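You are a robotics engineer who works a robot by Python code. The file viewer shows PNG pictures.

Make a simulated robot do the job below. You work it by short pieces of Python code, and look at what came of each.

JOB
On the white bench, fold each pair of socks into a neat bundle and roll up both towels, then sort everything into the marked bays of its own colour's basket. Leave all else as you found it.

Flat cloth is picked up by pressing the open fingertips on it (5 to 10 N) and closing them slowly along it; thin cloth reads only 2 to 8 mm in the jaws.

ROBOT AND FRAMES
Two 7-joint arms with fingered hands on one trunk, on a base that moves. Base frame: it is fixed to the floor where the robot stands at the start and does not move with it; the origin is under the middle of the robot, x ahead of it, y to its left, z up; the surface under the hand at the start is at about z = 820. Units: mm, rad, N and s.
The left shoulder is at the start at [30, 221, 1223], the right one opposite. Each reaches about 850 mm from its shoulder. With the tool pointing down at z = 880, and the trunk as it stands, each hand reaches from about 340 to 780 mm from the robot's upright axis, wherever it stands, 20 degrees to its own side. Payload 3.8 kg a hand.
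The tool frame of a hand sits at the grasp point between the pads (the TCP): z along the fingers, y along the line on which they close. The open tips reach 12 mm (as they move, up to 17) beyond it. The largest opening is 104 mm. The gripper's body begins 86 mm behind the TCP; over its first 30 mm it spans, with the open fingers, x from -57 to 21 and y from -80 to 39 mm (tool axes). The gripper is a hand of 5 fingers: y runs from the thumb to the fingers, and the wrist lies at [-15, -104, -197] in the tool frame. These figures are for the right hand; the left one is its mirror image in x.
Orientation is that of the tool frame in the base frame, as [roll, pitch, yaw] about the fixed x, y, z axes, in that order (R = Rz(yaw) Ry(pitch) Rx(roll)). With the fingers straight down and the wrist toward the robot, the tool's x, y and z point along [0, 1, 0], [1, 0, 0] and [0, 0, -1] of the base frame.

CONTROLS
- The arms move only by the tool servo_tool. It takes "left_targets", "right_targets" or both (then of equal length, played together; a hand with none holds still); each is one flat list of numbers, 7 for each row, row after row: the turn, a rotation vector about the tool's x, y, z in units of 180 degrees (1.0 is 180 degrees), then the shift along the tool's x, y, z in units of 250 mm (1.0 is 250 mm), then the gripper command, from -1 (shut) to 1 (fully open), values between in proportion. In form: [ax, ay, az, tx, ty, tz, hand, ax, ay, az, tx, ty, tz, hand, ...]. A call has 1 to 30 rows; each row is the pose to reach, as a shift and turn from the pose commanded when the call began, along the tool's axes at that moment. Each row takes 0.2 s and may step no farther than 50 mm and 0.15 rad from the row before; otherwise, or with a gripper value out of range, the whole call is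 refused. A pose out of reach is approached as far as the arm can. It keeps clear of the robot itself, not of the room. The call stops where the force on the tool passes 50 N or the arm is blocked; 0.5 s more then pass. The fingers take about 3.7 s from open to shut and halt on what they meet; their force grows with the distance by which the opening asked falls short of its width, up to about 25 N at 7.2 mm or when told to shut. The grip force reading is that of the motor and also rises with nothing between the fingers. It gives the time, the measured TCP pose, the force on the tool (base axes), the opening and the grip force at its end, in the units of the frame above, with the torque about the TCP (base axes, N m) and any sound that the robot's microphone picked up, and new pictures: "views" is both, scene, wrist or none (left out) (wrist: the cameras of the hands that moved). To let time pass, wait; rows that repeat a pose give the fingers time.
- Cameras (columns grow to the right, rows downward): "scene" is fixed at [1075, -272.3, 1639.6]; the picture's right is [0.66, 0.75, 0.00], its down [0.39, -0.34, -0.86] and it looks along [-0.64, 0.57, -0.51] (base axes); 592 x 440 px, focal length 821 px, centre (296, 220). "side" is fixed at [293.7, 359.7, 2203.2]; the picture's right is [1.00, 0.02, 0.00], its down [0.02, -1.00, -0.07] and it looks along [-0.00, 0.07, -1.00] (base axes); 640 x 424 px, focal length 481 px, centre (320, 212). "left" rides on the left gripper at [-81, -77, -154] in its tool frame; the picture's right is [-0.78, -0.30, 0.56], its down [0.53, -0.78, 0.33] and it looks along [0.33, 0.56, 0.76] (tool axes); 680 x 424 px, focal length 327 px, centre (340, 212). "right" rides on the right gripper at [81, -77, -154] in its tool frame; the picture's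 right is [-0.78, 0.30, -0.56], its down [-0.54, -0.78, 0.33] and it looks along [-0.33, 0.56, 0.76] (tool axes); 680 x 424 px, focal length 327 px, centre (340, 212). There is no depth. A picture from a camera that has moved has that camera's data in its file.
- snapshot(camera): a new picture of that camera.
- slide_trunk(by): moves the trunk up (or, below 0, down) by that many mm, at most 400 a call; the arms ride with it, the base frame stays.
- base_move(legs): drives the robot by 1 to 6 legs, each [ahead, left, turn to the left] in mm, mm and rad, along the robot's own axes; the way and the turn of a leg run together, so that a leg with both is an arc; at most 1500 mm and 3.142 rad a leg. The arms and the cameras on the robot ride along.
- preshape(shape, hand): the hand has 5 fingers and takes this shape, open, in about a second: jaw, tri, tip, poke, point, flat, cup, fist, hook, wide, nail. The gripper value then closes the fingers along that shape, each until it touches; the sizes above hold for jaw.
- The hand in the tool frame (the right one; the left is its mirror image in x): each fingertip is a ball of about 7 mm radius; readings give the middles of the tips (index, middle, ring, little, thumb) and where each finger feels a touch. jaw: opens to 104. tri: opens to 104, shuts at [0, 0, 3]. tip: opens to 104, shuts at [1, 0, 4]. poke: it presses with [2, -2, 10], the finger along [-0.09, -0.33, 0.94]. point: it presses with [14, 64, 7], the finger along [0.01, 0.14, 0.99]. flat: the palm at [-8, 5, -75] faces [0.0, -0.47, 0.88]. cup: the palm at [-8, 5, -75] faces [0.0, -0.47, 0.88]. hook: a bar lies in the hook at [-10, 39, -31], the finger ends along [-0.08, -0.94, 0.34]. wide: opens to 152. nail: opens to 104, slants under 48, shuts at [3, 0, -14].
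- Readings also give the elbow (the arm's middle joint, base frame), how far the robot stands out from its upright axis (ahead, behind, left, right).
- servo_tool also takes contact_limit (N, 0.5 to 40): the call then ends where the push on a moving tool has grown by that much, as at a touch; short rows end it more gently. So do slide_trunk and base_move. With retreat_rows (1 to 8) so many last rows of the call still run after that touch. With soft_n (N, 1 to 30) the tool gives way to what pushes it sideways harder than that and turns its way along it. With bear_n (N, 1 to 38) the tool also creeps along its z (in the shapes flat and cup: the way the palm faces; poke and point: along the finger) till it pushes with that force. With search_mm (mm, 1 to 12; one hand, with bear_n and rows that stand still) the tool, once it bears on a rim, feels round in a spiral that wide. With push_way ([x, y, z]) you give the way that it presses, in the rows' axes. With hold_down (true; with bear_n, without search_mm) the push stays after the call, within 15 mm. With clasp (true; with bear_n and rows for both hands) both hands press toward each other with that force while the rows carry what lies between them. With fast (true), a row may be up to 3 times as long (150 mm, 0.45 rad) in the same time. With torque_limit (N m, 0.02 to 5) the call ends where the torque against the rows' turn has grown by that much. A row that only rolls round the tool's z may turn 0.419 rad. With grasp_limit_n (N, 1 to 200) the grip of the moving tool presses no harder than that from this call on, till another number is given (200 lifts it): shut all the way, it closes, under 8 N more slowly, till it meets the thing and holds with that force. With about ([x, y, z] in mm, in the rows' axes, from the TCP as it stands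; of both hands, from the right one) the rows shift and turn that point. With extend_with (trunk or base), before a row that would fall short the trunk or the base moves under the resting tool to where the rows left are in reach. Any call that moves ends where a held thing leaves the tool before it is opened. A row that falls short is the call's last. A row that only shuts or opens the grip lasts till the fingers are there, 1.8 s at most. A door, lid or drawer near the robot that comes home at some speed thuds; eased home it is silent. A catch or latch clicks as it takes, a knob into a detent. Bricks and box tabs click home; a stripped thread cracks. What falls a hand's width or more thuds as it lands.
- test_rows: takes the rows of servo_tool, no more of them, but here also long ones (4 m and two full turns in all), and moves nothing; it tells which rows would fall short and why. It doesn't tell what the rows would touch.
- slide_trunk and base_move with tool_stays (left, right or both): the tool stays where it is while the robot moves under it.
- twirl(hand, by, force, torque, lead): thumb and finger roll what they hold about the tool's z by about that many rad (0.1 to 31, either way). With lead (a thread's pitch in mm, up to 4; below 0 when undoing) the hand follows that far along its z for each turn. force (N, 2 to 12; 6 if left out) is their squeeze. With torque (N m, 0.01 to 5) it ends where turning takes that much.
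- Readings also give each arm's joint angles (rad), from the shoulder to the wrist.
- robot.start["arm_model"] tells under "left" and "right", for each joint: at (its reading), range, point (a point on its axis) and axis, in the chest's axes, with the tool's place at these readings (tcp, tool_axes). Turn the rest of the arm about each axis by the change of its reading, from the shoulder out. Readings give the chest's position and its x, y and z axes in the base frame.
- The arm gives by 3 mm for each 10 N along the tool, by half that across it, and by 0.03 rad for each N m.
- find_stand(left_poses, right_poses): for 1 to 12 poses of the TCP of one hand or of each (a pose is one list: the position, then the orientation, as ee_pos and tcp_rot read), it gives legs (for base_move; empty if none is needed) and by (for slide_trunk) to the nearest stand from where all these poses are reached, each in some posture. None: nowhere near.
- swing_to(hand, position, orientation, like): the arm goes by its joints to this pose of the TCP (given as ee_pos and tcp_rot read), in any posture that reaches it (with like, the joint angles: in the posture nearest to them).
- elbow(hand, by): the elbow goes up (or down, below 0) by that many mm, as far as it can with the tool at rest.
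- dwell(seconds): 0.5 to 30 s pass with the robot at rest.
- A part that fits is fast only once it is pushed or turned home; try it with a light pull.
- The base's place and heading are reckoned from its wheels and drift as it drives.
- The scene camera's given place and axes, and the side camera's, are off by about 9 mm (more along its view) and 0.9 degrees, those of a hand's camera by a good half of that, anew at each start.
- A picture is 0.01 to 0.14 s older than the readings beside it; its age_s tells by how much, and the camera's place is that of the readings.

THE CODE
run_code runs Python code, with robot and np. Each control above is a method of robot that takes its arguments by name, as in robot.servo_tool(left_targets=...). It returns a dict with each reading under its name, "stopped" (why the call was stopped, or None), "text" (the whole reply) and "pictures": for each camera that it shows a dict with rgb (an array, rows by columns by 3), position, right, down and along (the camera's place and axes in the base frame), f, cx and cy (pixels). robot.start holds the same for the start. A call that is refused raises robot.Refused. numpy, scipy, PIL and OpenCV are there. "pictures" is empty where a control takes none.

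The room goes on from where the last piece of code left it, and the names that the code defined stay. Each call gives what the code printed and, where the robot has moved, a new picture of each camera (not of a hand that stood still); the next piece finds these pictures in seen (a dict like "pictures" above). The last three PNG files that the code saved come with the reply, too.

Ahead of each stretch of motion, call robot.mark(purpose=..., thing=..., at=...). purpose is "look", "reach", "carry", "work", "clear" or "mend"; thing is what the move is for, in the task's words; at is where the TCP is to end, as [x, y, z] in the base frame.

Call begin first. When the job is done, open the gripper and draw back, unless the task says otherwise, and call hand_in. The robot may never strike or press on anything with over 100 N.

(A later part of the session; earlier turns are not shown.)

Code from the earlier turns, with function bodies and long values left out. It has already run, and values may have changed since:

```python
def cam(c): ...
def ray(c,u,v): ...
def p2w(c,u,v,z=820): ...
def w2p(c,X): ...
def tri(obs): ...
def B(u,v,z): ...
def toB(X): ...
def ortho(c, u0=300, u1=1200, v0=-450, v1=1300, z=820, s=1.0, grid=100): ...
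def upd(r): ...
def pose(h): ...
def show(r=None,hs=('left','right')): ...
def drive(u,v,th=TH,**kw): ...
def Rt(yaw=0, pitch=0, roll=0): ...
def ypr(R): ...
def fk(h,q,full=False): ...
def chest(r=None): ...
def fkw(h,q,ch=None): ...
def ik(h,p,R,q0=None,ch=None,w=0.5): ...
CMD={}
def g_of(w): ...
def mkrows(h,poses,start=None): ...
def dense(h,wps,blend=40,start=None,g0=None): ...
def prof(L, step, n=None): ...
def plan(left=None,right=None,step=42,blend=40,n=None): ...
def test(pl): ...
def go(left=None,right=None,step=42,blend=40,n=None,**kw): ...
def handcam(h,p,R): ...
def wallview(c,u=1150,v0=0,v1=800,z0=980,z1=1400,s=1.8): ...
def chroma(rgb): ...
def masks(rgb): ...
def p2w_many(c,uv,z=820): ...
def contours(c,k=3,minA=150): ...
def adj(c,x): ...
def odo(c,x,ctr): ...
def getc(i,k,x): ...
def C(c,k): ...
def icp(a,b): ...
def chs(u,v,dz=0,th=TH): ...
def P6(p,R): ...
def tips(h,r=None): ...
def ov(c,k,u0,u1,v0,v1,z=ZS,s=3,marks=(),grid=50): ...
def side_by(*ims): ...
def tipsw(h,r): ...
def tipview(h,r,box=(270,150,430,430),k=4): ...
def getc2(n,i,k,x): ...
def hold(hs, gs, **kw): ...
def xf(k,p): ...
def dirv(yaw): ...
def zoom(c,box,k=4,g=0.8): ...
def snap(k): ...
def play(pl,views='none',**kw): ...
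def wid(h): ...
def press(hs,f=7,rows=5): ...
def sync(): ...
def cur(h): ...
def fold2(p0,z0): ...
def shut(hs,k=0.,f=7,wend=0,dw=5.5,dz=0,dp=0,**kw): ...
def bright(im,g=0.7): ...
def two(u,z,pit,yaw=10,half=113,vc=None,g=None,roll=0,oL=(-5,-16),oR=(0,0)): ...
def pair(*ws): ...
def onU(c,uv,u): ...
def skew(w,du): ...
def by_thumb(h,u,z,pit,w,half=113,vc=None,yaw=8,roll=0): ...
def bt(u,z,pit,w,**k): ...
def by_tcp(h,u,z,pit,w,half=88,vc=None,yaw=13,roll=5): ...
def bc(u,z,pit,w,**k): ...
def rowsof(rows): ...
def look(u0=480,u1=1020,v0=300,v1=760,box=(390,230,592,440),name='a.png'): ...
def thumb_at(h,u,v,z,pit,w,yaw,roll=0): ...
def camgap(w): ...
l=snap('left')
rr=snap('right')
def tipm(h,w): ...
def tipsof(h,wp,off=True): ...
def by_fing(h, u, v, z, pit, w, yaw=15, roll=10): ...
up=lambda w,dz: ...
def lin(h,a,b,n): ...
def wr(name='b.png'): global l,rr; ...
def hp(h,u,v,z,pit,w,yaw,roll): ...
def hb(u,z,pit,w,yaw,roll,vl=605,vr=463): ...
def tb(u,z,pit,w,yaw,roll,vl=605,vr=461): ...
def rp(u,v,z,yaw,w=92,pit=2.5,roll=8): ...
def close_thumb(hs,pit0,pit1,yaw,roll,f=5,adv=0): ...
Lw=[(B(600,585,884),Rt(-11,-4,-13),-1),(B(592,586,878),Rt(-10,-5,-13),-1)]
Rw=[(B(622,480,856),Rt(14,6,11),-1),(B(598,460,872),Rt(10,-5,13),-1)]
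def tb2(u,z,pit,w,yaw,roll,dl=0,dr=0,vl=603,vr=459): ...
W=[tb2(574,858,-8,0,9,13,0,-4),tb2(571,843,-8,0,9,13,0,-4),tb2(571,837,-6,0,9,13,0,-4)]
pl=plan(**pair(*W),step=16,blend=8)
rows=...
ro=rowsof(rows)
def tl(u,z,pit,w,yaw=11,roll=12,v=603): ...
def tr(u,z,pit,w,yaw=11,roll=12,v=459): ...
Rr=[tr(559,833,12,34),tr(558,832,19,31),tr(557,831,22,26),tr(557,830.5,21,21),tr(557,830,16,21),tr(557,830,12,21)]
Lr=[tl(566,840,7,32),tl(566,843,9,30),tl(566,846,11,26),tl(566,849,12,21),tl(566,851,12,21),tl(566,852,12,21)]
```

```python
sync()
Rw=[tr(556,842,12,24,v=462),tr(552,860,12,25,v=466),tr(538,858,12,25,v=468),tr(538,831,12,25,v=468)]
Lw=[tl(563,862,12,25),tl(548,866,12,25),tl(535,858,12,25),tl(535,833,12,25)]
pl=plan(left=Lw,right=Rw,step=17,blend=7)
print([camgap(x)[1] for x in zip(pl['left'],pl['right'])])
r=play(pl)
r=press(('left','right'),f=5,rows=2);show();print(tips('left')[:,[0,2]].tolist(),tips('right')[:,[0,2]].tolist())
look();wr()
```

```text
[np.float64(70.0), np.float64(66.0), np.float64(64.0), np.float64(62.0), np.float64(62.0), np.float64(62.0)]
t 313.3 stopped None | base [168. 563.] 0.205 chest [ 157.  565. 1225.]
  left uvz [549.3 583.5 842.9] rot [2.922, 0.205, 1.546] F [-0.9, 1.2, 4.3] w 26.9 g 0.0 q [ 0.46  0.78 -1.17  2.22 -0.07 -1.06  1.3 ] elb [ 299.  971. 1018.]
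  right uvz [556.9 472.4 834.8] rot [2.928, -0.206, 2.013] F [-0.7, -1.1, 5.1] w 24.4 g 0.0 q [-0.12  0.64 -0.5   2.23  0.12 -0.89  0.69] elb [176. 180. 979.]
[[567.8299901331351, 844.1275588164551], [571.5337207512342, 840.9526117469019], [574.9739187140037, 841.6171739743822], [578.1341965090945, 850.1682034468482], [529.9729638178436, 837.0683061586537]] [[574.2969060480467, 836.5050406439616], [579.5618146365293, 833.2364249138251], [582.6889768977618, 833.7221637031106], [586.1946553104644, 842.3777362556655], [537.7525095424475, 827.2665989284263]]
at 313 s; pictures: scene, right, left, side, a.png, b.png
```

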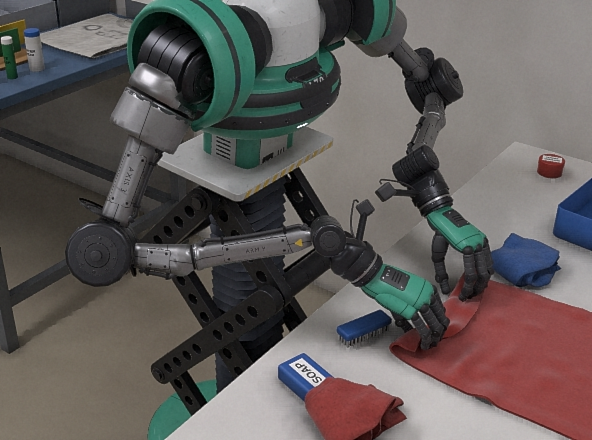

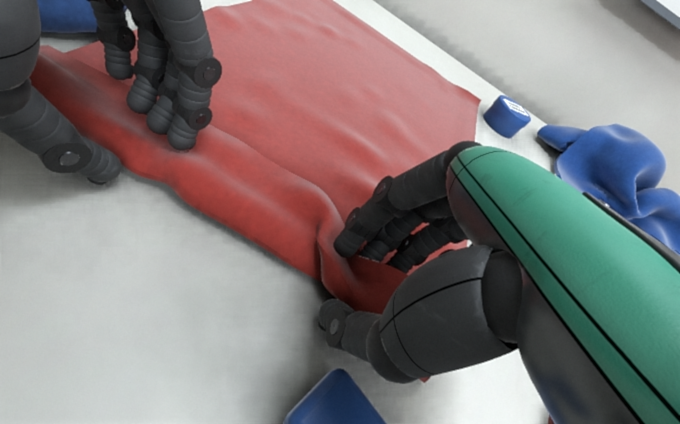

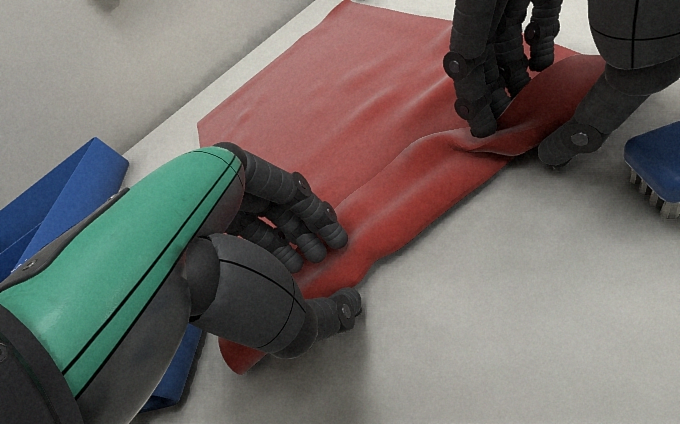

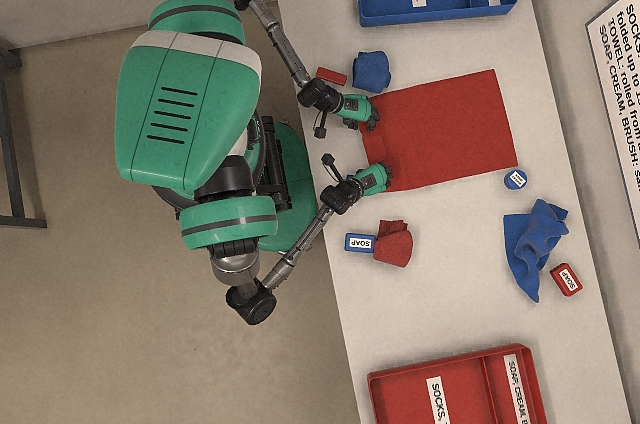

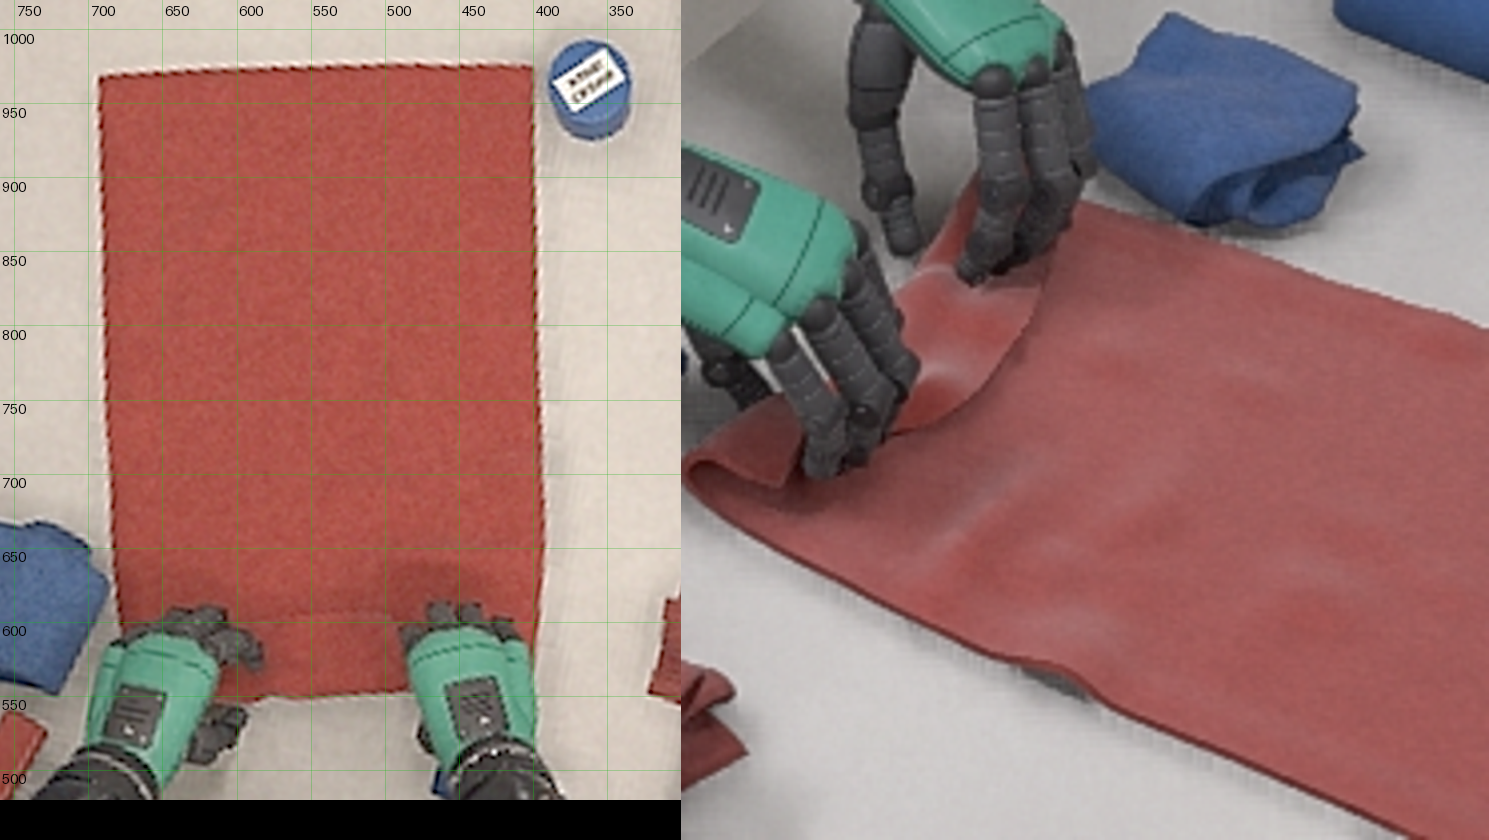

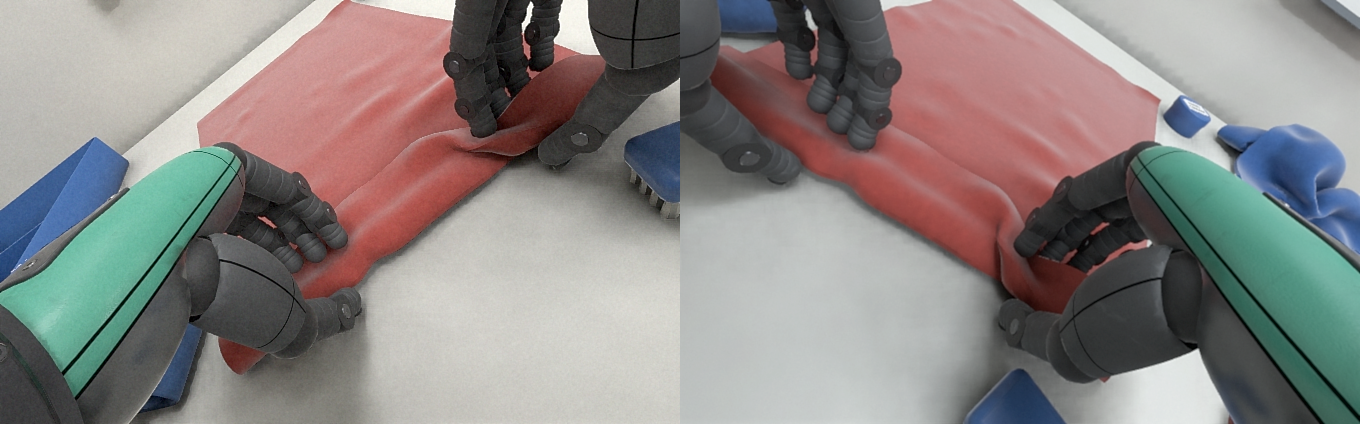

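```python
Rw=[tr(541,831,12,31,v=468),tr(541,843,13,31,v=468),tr(540,856,14,27,v=468),tr(537,857,14,21,v=468),tr(535,855,14,19,v=468),tr(535,843,13,19,v=468),tr(535,831,12,19,v=468)]
CMD.pop('right',None)
r=play({'right':Rw})
r=press(('right',),f=5,rows=2);show();print(tips('right')[:,[0,2]].tolist())
look();wr()
```

```text
t 317.7 stopped None | base [168. 563.] 0.205 chest [ 158.  565. 1225.]
  left uvz [549.8 583.6 843.5] rot [2.921, 0.203, 1.545] F [0.6, 1.5, 5.9] w 26.0 g 0.1 q [ 0.47  0.78 -1.17  2.22 -0.07 -1.06  1.29] elb [ 300.  971. 1018.]
  right uvz [552.3 471.1 833.1] rot [2.922, -0.201, 2.022] F [1.0, -0.4, 4.6] w 16.3 g 0.8 q [-0.14  0.65 -0.49  2.24  0.11 -0.87  0.69] elb [171. 178. 981.]
[[565.4974275864103, 833.2950153947199], [569.3754627018849, 830.2533439229089], [568.3291890887342, 829.8086373178486], [571.5617172962715, 838.5738809454768], [539.4976210595079, 828.9993890946232]]
at 318 s; pictures: scene, right, side, a.png, b.png
```

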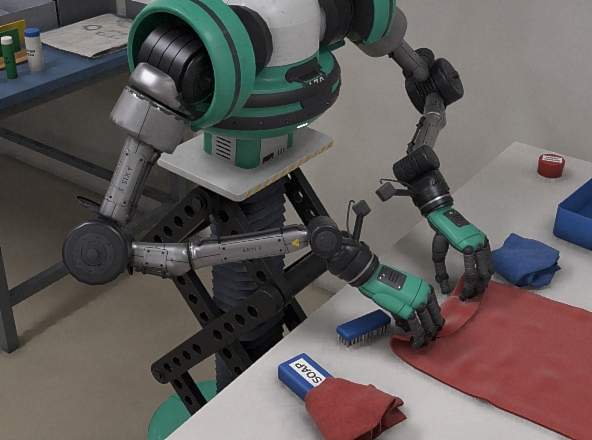

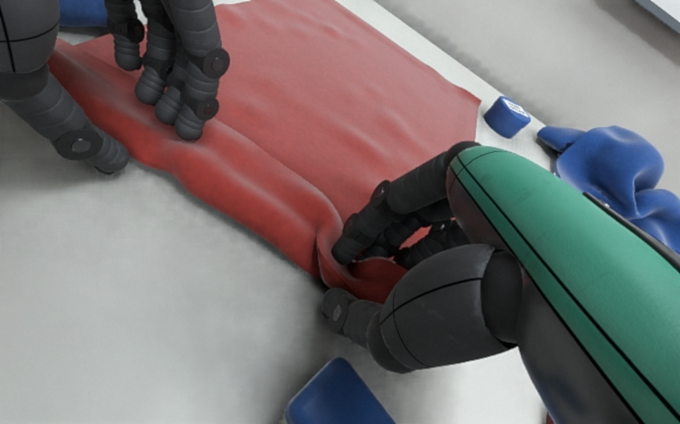

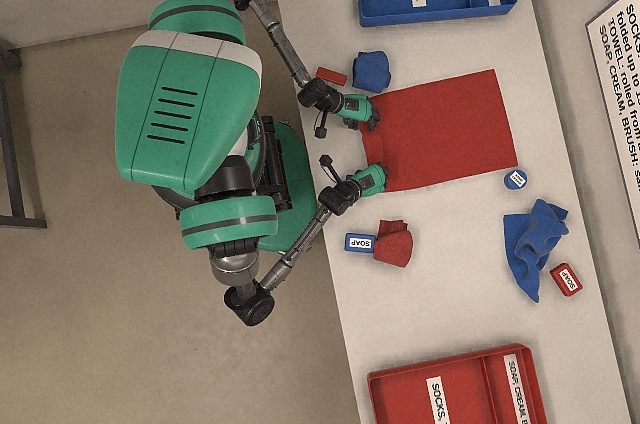

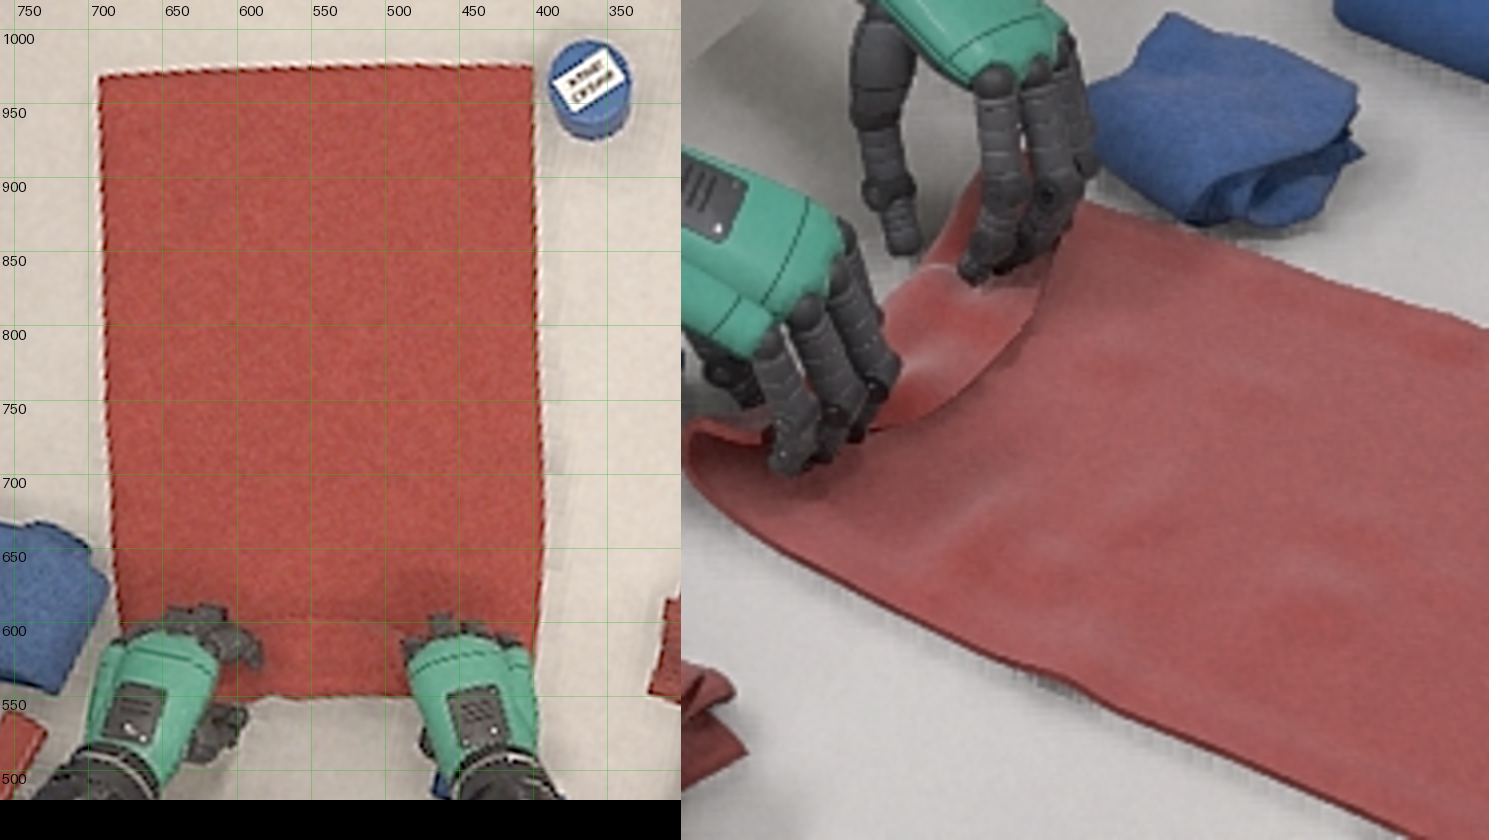

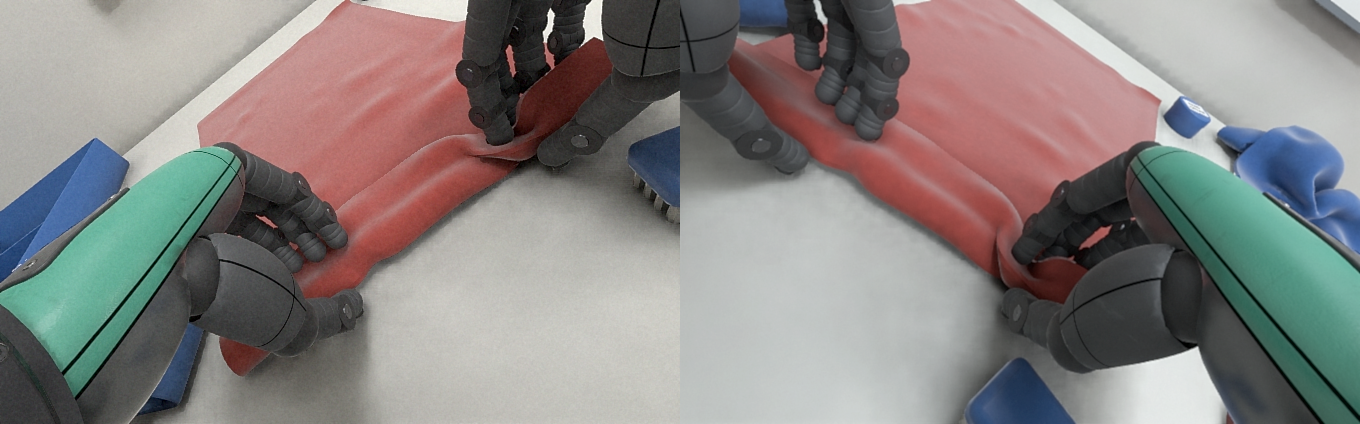

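```python
robot.mark(purpose='mend',thing='red towel: free the hem from between the fingers',at=[float(x) for x in B(590,468,845)])
CMD.pop('right',None)
Rw=[tr(537,852,12,18,v=466),tr(552,856,15,18,v=464),tr(567,852,18,18,v=462),tr(567,833,20,18,v=462)]
r=go(right=Rw,step=15,blend=6)
r=press(('right',),f=7,rows=2);t=tips('right')[4];dz=cur('right')[0][2]-pose('right')[0][2];print(t)
rs=[]
for i,w in enumerate([22,27,33,38,44,48,48]):
    R=Rt(11,min(27,20+1.5*(i+1)),12);rs.append((B(*t)-R@np.array([0,-(w/2+7.5),3.]),R,g_of(w)))
r=play({'right':rs},bear_n=7);show();print(tips('right')[:,[0,2]].tolist())
look();wr()
```

```text
[567.3216521  462.51490758 831.31020017]
t 322.4 stopped None | base [168. 563.] 0.205 chest [ 157.  565. 1225.]
  left uvz [549.8 583.5 843.3] rot [2.92, 0.204, 1.544] F [1.5, 1.2, 5.0] w 28.1 g 0.1 q [ 0.47  0.78 -1.17  2.21 -0.07 -1.06  1.29] elb [ 299.  971. 1018.]
  right uvz [594.5 467.8 849. ] rot [2.659, -0.191, 2.069] F [0.7, -0.2, 10.1] w 50.4 g 0.1 q [-0.19  0.58 -0.43  2.16 -0.04 -0.56  0.69] elb [157. 194. 973.]
[[621.0320483280184, 860.5082573993636], [626.0067696464341, 857.3341231584717], [630.557036479894, 857.4176075703698], [631.1582606157203, 866.4230508486501], [565.4404235189891, 831.113868811275]]
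at 322 s; pictures: scene, right, side, a.png, b.png
```

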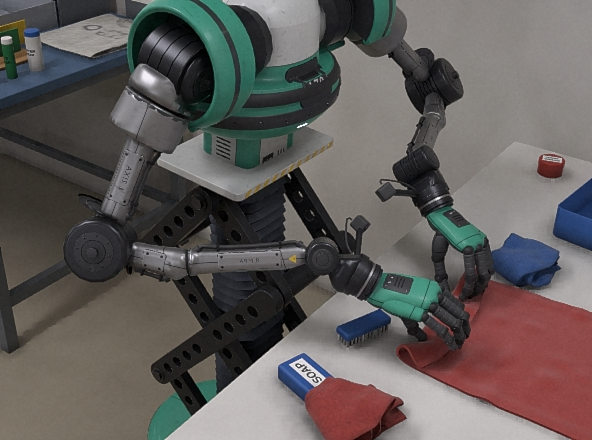

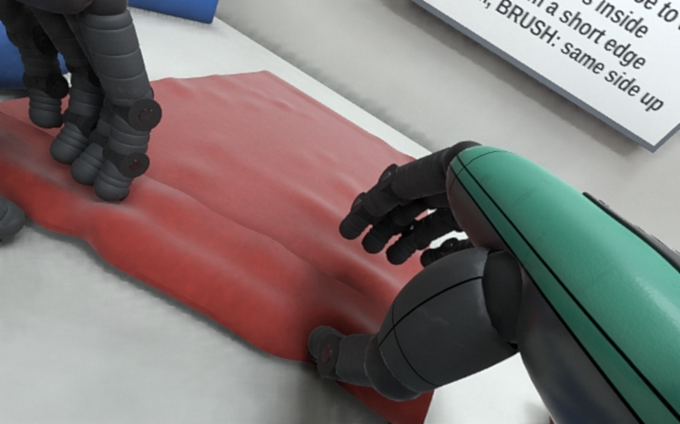

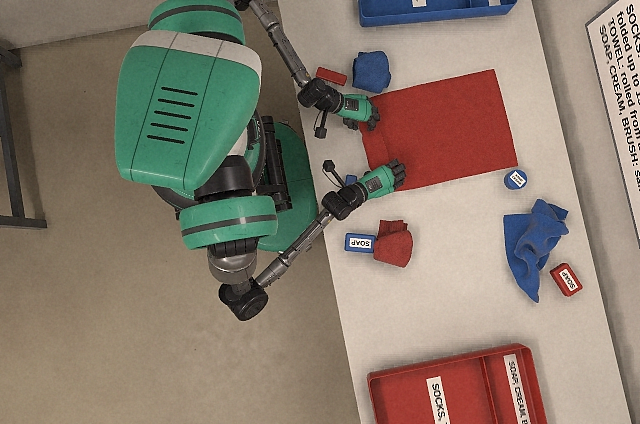

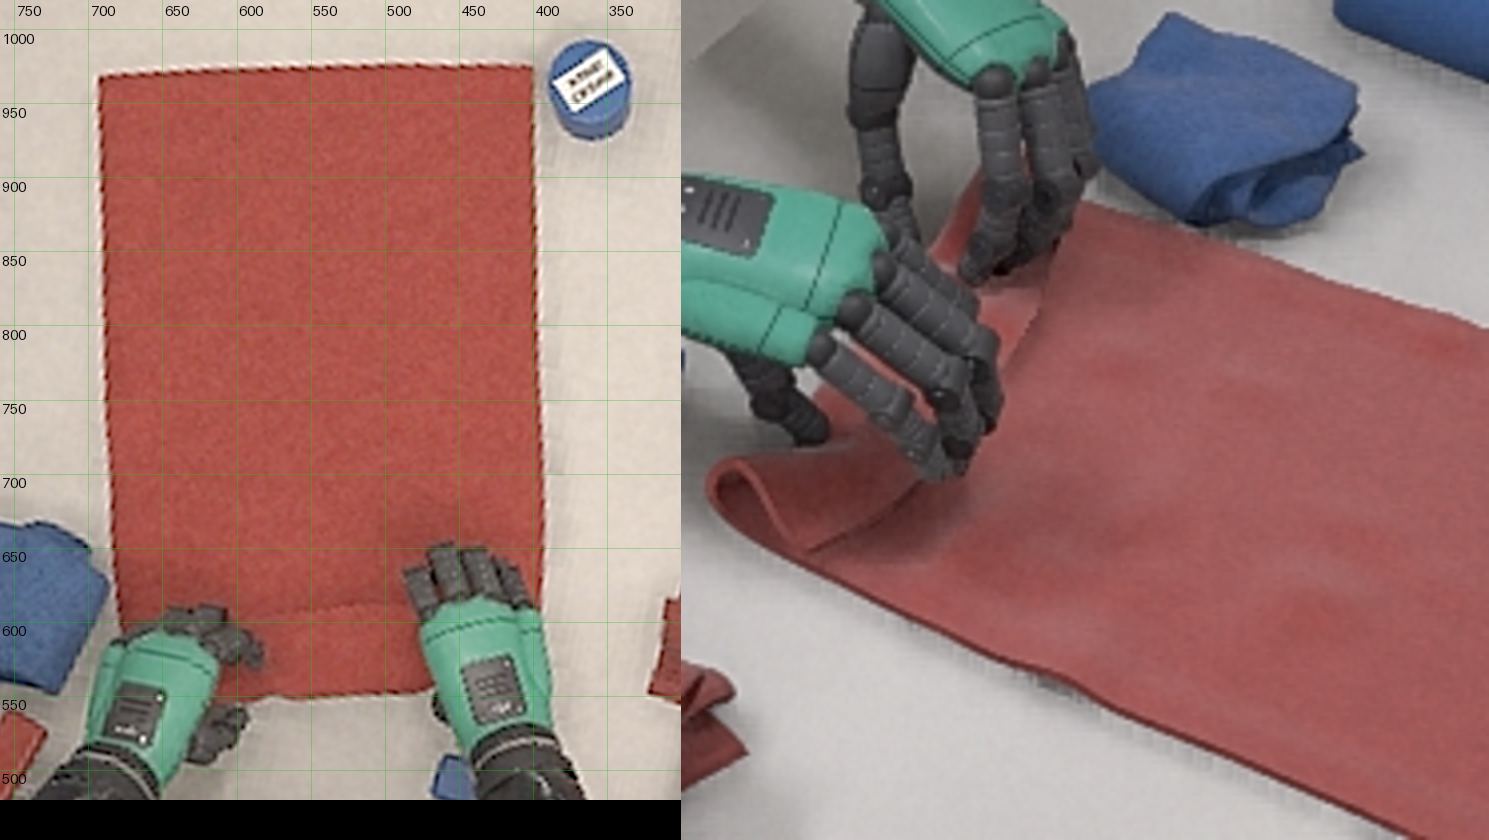

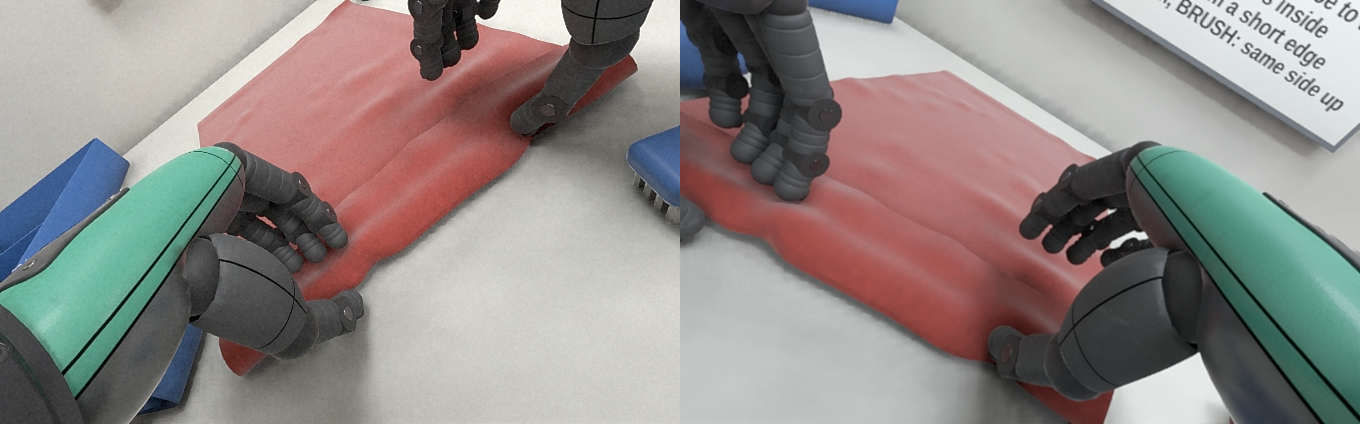

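```python
robot.mark(purpose='reach',thing='red towel fold',at=[float(x) for x in B(560,470,835)])
CMD.pop('right',None)
Rw=[tr(565,850,25,42,v=463),tr(552,854,20,30,v=465),tr(539,850,14,24,v=467),tr(539,830,12,24,v=467)]
r=go(right=Rw,step=16,blend=7)
r=press(('right',),f=5,rows=2);print(tips('right')[:,[0,2]].tolist())
wr('c.png')
r=shut(('left','right'),k=0.3,f=5);show();print(tips('left')[:,[0,2]].tolist(),tips('right')[:,[0,2]].tolist())
look();wr()
```

```text
[[575.0024409828937, 835.9904456321727], [578.4276944010996, 833.0262454465492], [581.8200855088822, 832.4821835123637], [586.3137642007009, 842.1670397060013], [538.9289757395393, 828.3492820447]]
STOP stopped in row 5 (right hand): the held thing left the tool; the commanded pose is now the measured one
TXT ['stopped in row 5 (right hand): the held thing left the tool; the commanded pose is now the measured one']
t 327.9 stopped stopped in row 5 (right hand): the held thing left the tool; the commanded pose is now the measured one | base [168. 563.] 0.205 chest [ 158.  564. 1225.]
  left uvz [552.8 582.1 844.7] rot [2.912, 0.202, 1.541] F [0.5, -0.2, 3.3] w 5.5 g 24.7 q [ 0.47  0.78 -1.17  2.21 -0.08 -1.05  1.29] elb [ 300.  970. 1018.]
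  right uvz [561.  469.6 836.8] rot [2.924, -0.198, 2.016] F [1.1, 0.7, 4.3] w 0.0 g 0.1 q [-0.12  0.62 -0.48  2.23  0.13 -0.89  0.66] elb [176. 183. 977.]
[[558.6088515443377, 845.2588193098497], [565.4533428205835, 841.5192775376846], [565.4096064708809, 839.2374620778637], [567.5870731974195, 849.8573190126631], [553.5463445842303, 847.9820281173096]] [[567.5885287831852, 834.7401660791306], [569.3202364078712, 831.9891481246332], [572.1315684033475, 832.681122560627], [571.544761869864, 840.5221359487526], [557.5956336669839, 833.0404878093585]]
at 328 s; pictures: scene, right, left, side, c.png, a.png, b.png
```

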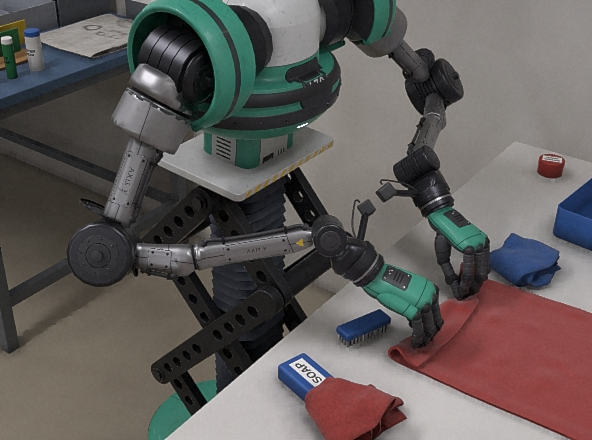

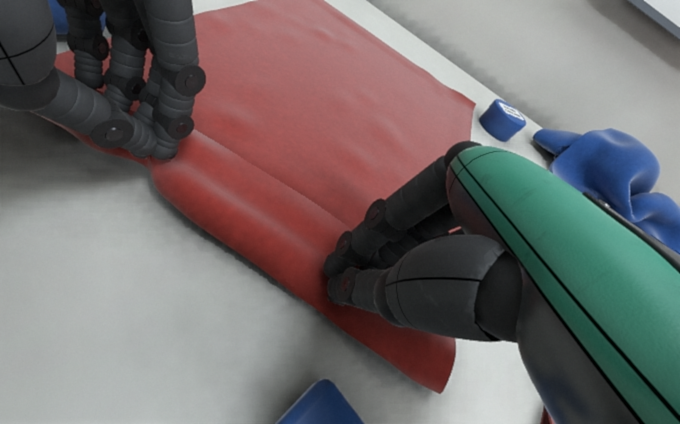

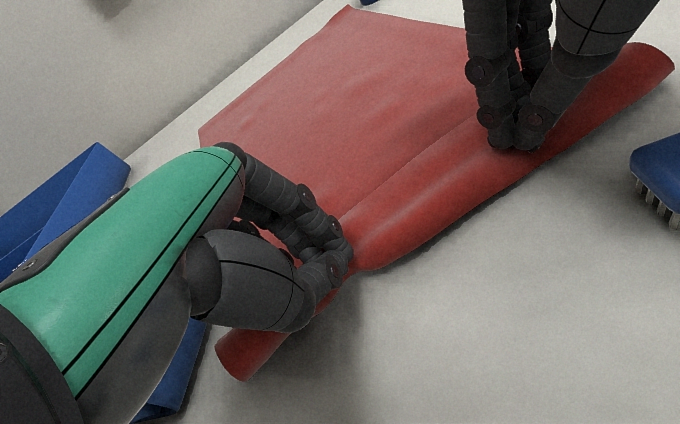

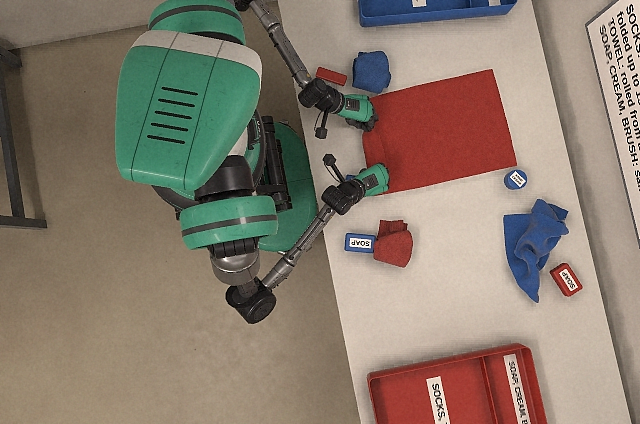

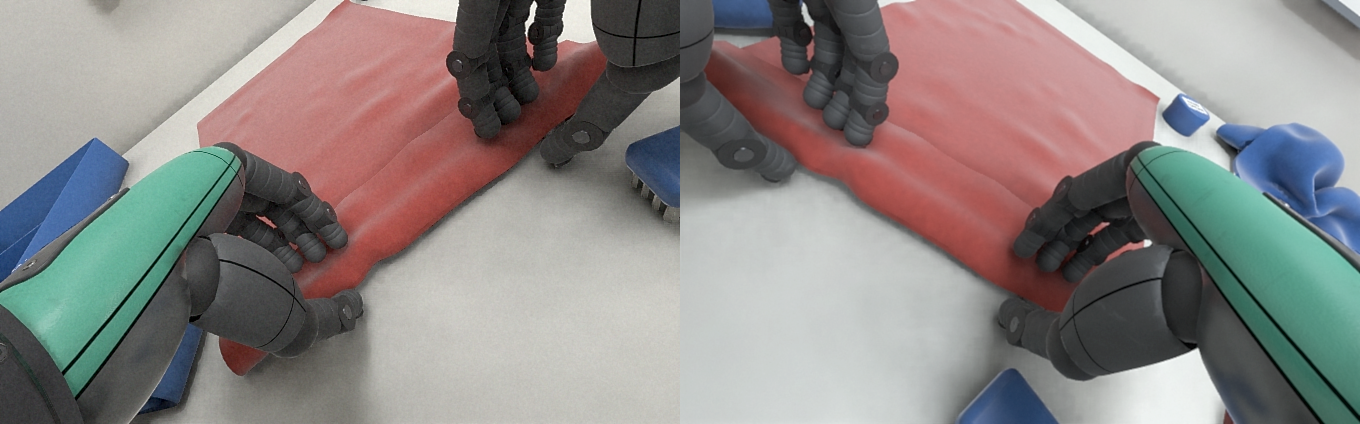

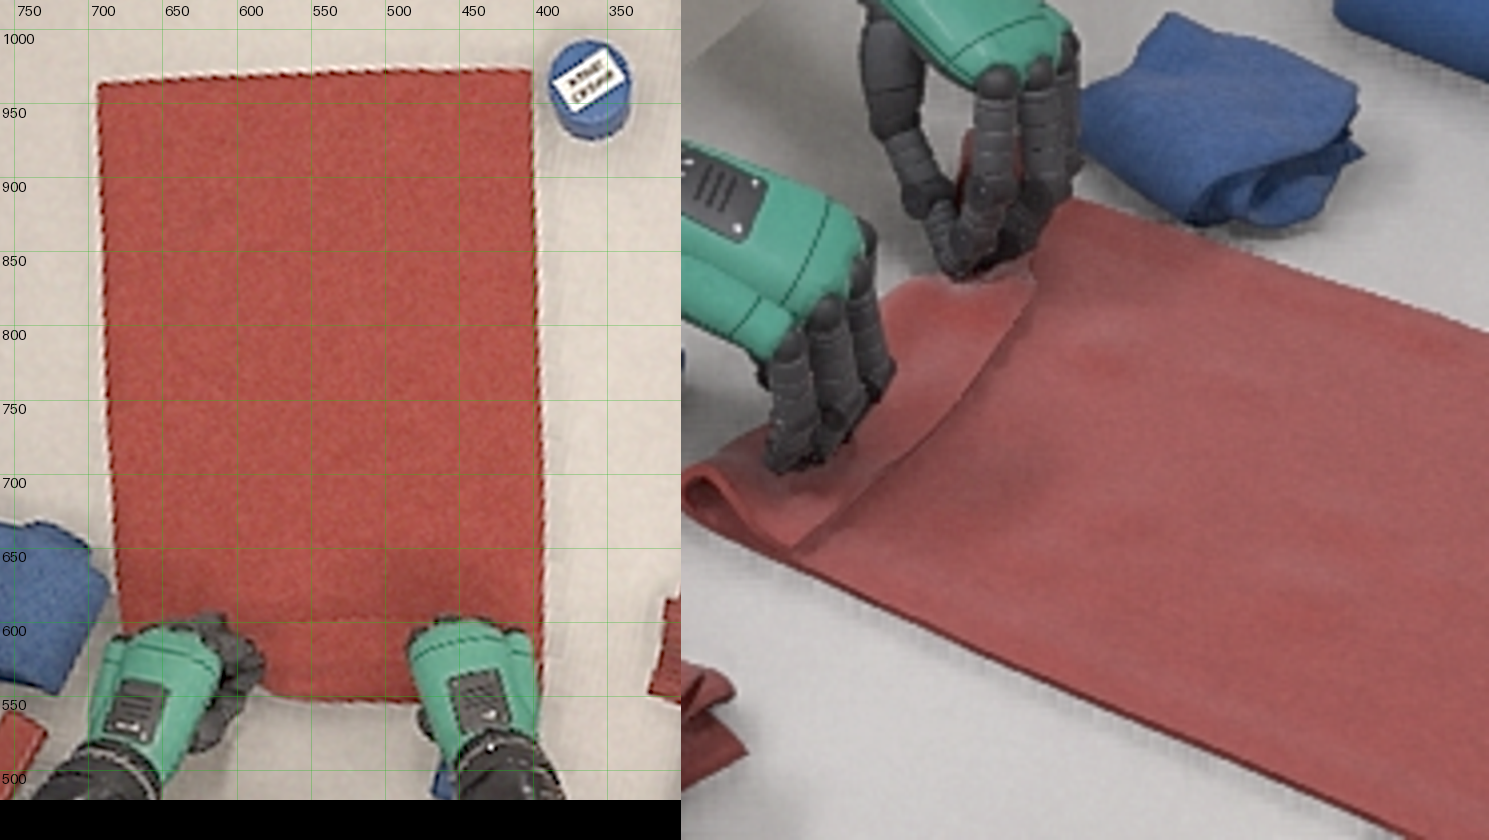

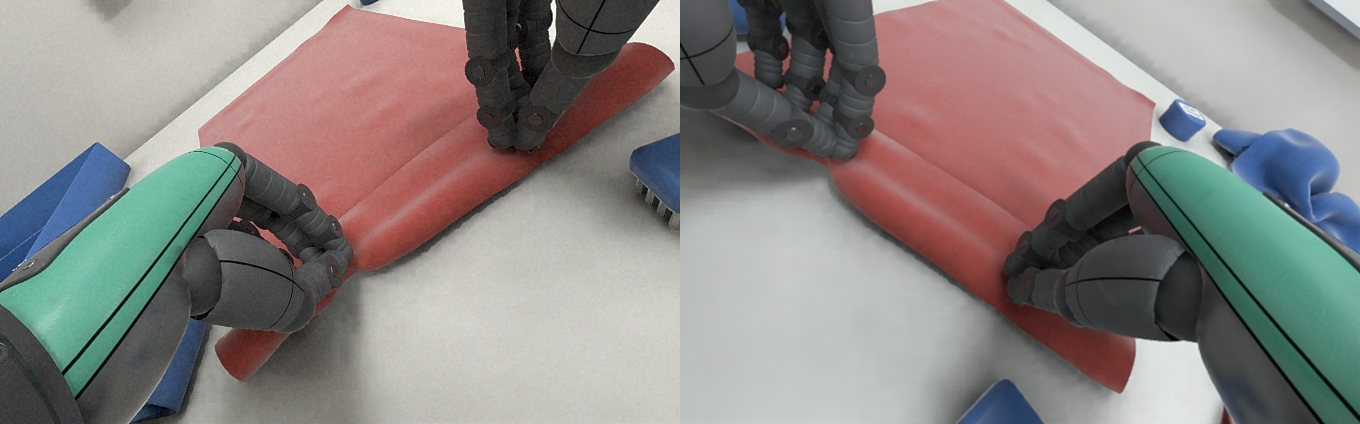

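```python
from scipy.optimize import brentq
def pitch_for(h,w,rise,yaw,roll):
    s=1 if h=='left' else -1
    f=lambda p:(lambda T:T[:3,2].min()-T[4,2]-rise)(tipm(h,w)@Rt(-s*yaw,p,-s*roll).T)
    return brentq(f,-60,60)
def scoop(hs,rise=4.5,wend=9,yaw=14,roll=8,f=8,back=0,pmax=26,rise1=None,wcmd=0,**kw):
    pl={};n=int(np.ceil(max(wid(h)-wcmd for h in hs)/5.2))+1
    for h in hs:
        T=tips(h);w0=wid(h);s=1 if h=='left' else -1;rs=[]
        for i in range(1,n+1):
            w=max(wcmd,w0-(w0-wcmd)*i/(n-1));we=max(w,wend);fr=(w0-we)/(w0-wend)
            ri=rise if rise1 is None else rise+(rise1-rise)*fr
            p=min(pmax,pitch_for(h,we,ri,yaw,roll));R=Rt(-s*yaw,p,-s*roll);M=toB(tipm(h,we)@R.T)
            if i==1:
                M0=toB(tipm(h,w0)@pose(h)[1].T);c0=toB(pose(h)[0]);fu=c0[0]+M0[1,0];tv=c0[1]+M0[4,1];tz=c0[2]+M0[4,2]
            rs.append((B(fu-back*fr-M[1,0],tv-M[4,1]+s*(-1)*(w0-we)*np.sin(np.radians(yaw))*0.5,tz-M[4,2]),R,g_of(w)))
        pl[h]=rs
    return play(pl,bear_n=f,**kw)
sync()
robot.mark(purpose='mend',thing='red towel fold: pinch again',at=[float(x) for x in B(562,470,835)])
pr=pitch_for('right',42,4.5,14,8);print(pr,[round(pitch_for('right',w,4.5,14,8),1) for w in (30,20,12,9)])
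Rr=[tr(556,842,12,6,12,11,468),tr(552,853,11,12,13,10,468),tr(548,858,10,18,14,9,468),tr(543,858,9,24,14,8,468),tr(539,857,8,30,14,8,467),tr(535,853,pr,36,14,8,466),tr(534,843,pr,42,14,8,466),tr(534,831,pr,42,14,8,466)]
Lr=[tl(557,848,12,8,12,11,601),tl(553,858,11,12,13,10,602),tl(549,863,10,18,14,9,603),tl(544,863,9,24,14,8,604),tl(539,862,8,30,14,8,605),tl(535,858,pr,34,14,8,606),tl(533,848,pr,38,14,8,606),tl(533,836,pr,38,14,8,606)]
print([camgap(x)[1] for x in zip(Lr,Rr)])
r=play({'left':Lr,'right':Rr})
r=press(('left','right'),f=7,rows=2);show();print(tips('left')[:,[0,2]].tolist(),tips('right')[:,[0,2]].tolist())
wr()
side_by(bright(ov(rr,'right',480,700,380,720,z=830,s=2.2)),bright(ov(l,'left',480,700,380,720,z=838,s=2.2))).save('c.png')
```

```text
7.416799752923614 [9.2, 11.7, 15.0, 16.7]
[np.float64(62.0), np.float64(58.0), np.float64(54.0), np.float64(47.0), np.float64(46.0), np.float64(46.0), np.float64(45.0), np.float64(45.0)]
t 331.5 stopped None | base [168. 563.] 0.205 chest [ 157.  564. 1225.]
  left uvz [553.3 583.6 842.1] rot [3.008, 0.138, 1.518] F [-0.8, 1.1, 7.8] w 38.9 g 0.1 q [ 0.53  0.74 -1.16  2.18  0.09 -1.14  1.16] elb [ 316.  961. 1019.]
  right uvz [560.3 472.5 834.3] rot [3.011, -0.14, 2.043] F [0.3, -0.1, 5.8] w 41.9 g 0.0 q [-0.02  0.62 -0.53  2.21  0.2  -1.03  0.6 ] elb [199. 187. 975.]
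[[577.3679515062364, 843.155613582053], [581.4671447579979, 839.8670238967478], [586.6884106516983, 841.1770764167995], [591.271278690935, 851.5094715822373], [527.4752221153813, 835.5689550765094]] [[586.048545941932, 835.0170138318682], [590.2195327383788, 832.6189913464724], [594.7891322995941, 834.9106041216157], [600.1702258931867, 843.7559907304201], [532.9037497981844, 827.9328720872278]]
at 331 s; pictures: scene, right, left, side, b.png, c.png
```

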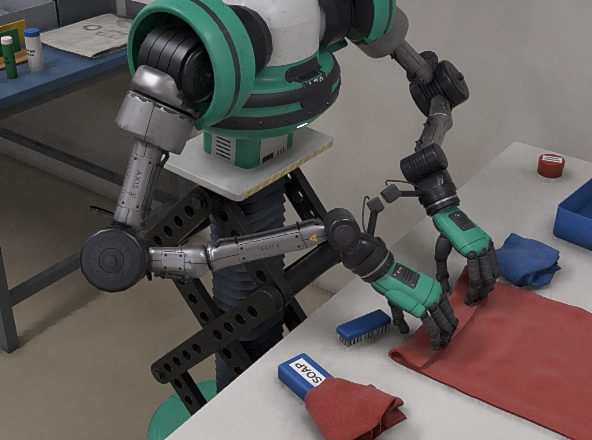

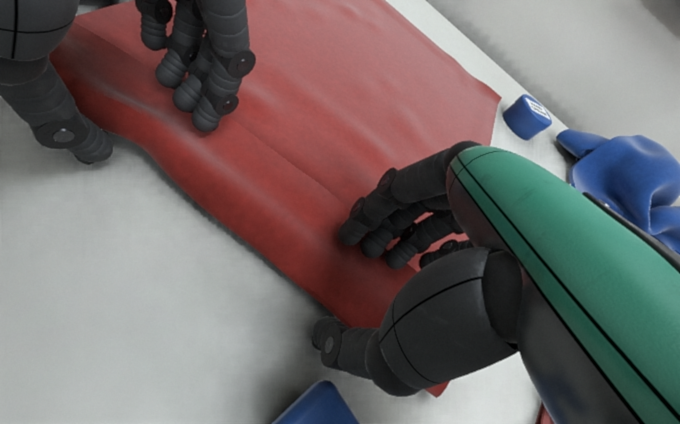

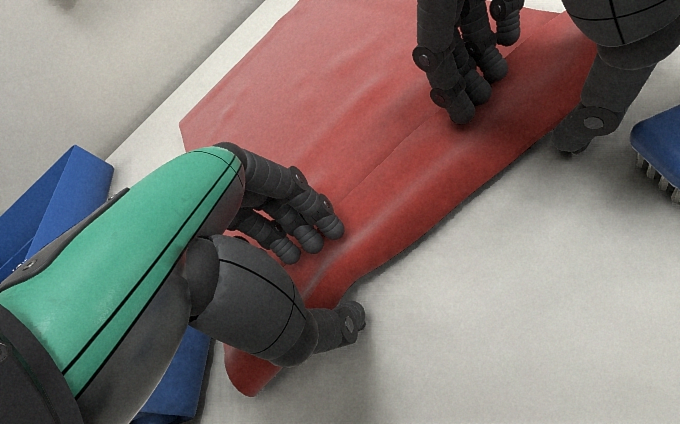

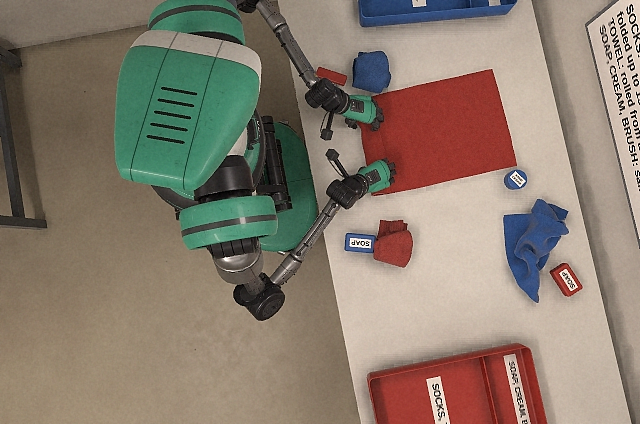

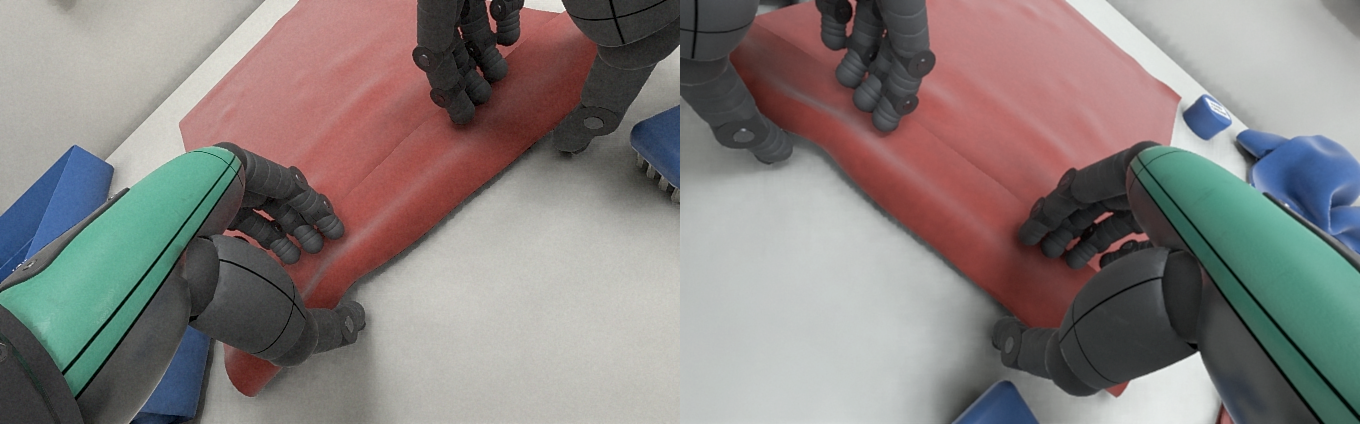

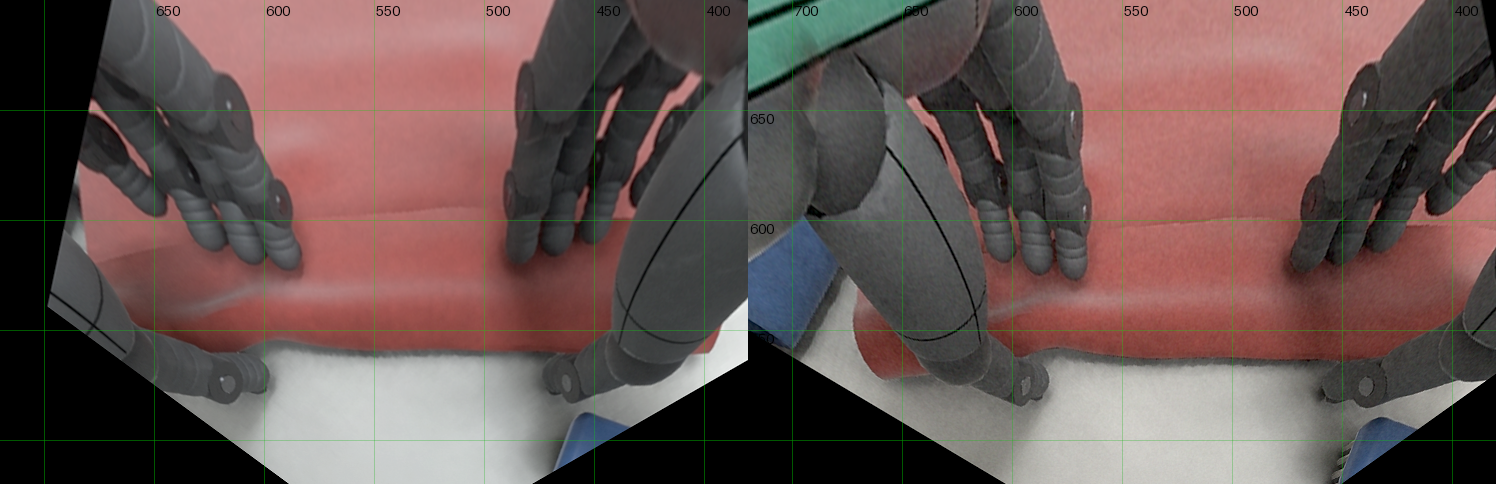

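```python
r=scoop(('left','right'),rise=5,rise1=7,yaw=14,roll=9,f=8,back=3);show();print(tips('left')[:,[0,2]].tolist(),tips('right')[:,[0,2]].tolist())
look();wr()
```

```text
t 334.0 stopped None | base [168. 563.] 0.205 chest [ 156.  564. 1225.]
  left uvz [563.8 581.8 839.8] rot [2.734, 0.144, 1.472] F [-0.7, -1.3, 9.2] w 10.3 g 24.7 q [ 0.38  0.78 -1.17  2.16 -0.36 -0.92  1.34] elb [ 282.  969. 1010.]
  right uvz [572.6 474.4 833.2] rot [2.727, -0.142, 2.089] F [-1.6, 1.1, 9.6] w 9.9 g 24.8 q [-0.21  0.59 -0.47  2.18 -0.06 -0.63  0.65] elb [152. 192. 974.]
[[576.0858064462237, 842.6987270388737], [579.7466608402103, 841.1877109769538], [581.1038083494996, 838.9484000430058], [581.6031972008667, 848.8971495124202], [561.2663635141688, 839.8160517357207]] [[583.9575740840804, 835.0133221992494], [588.6110401677546, 833.5936191758608], [589.2347060662391, 831.7979356006769], [589.5346035964094, 841.5030252764972], [568.3065097678041, 833.2959649234543]]
at 334 s; pictures: scene, right, left, side, a.png, b.png
```

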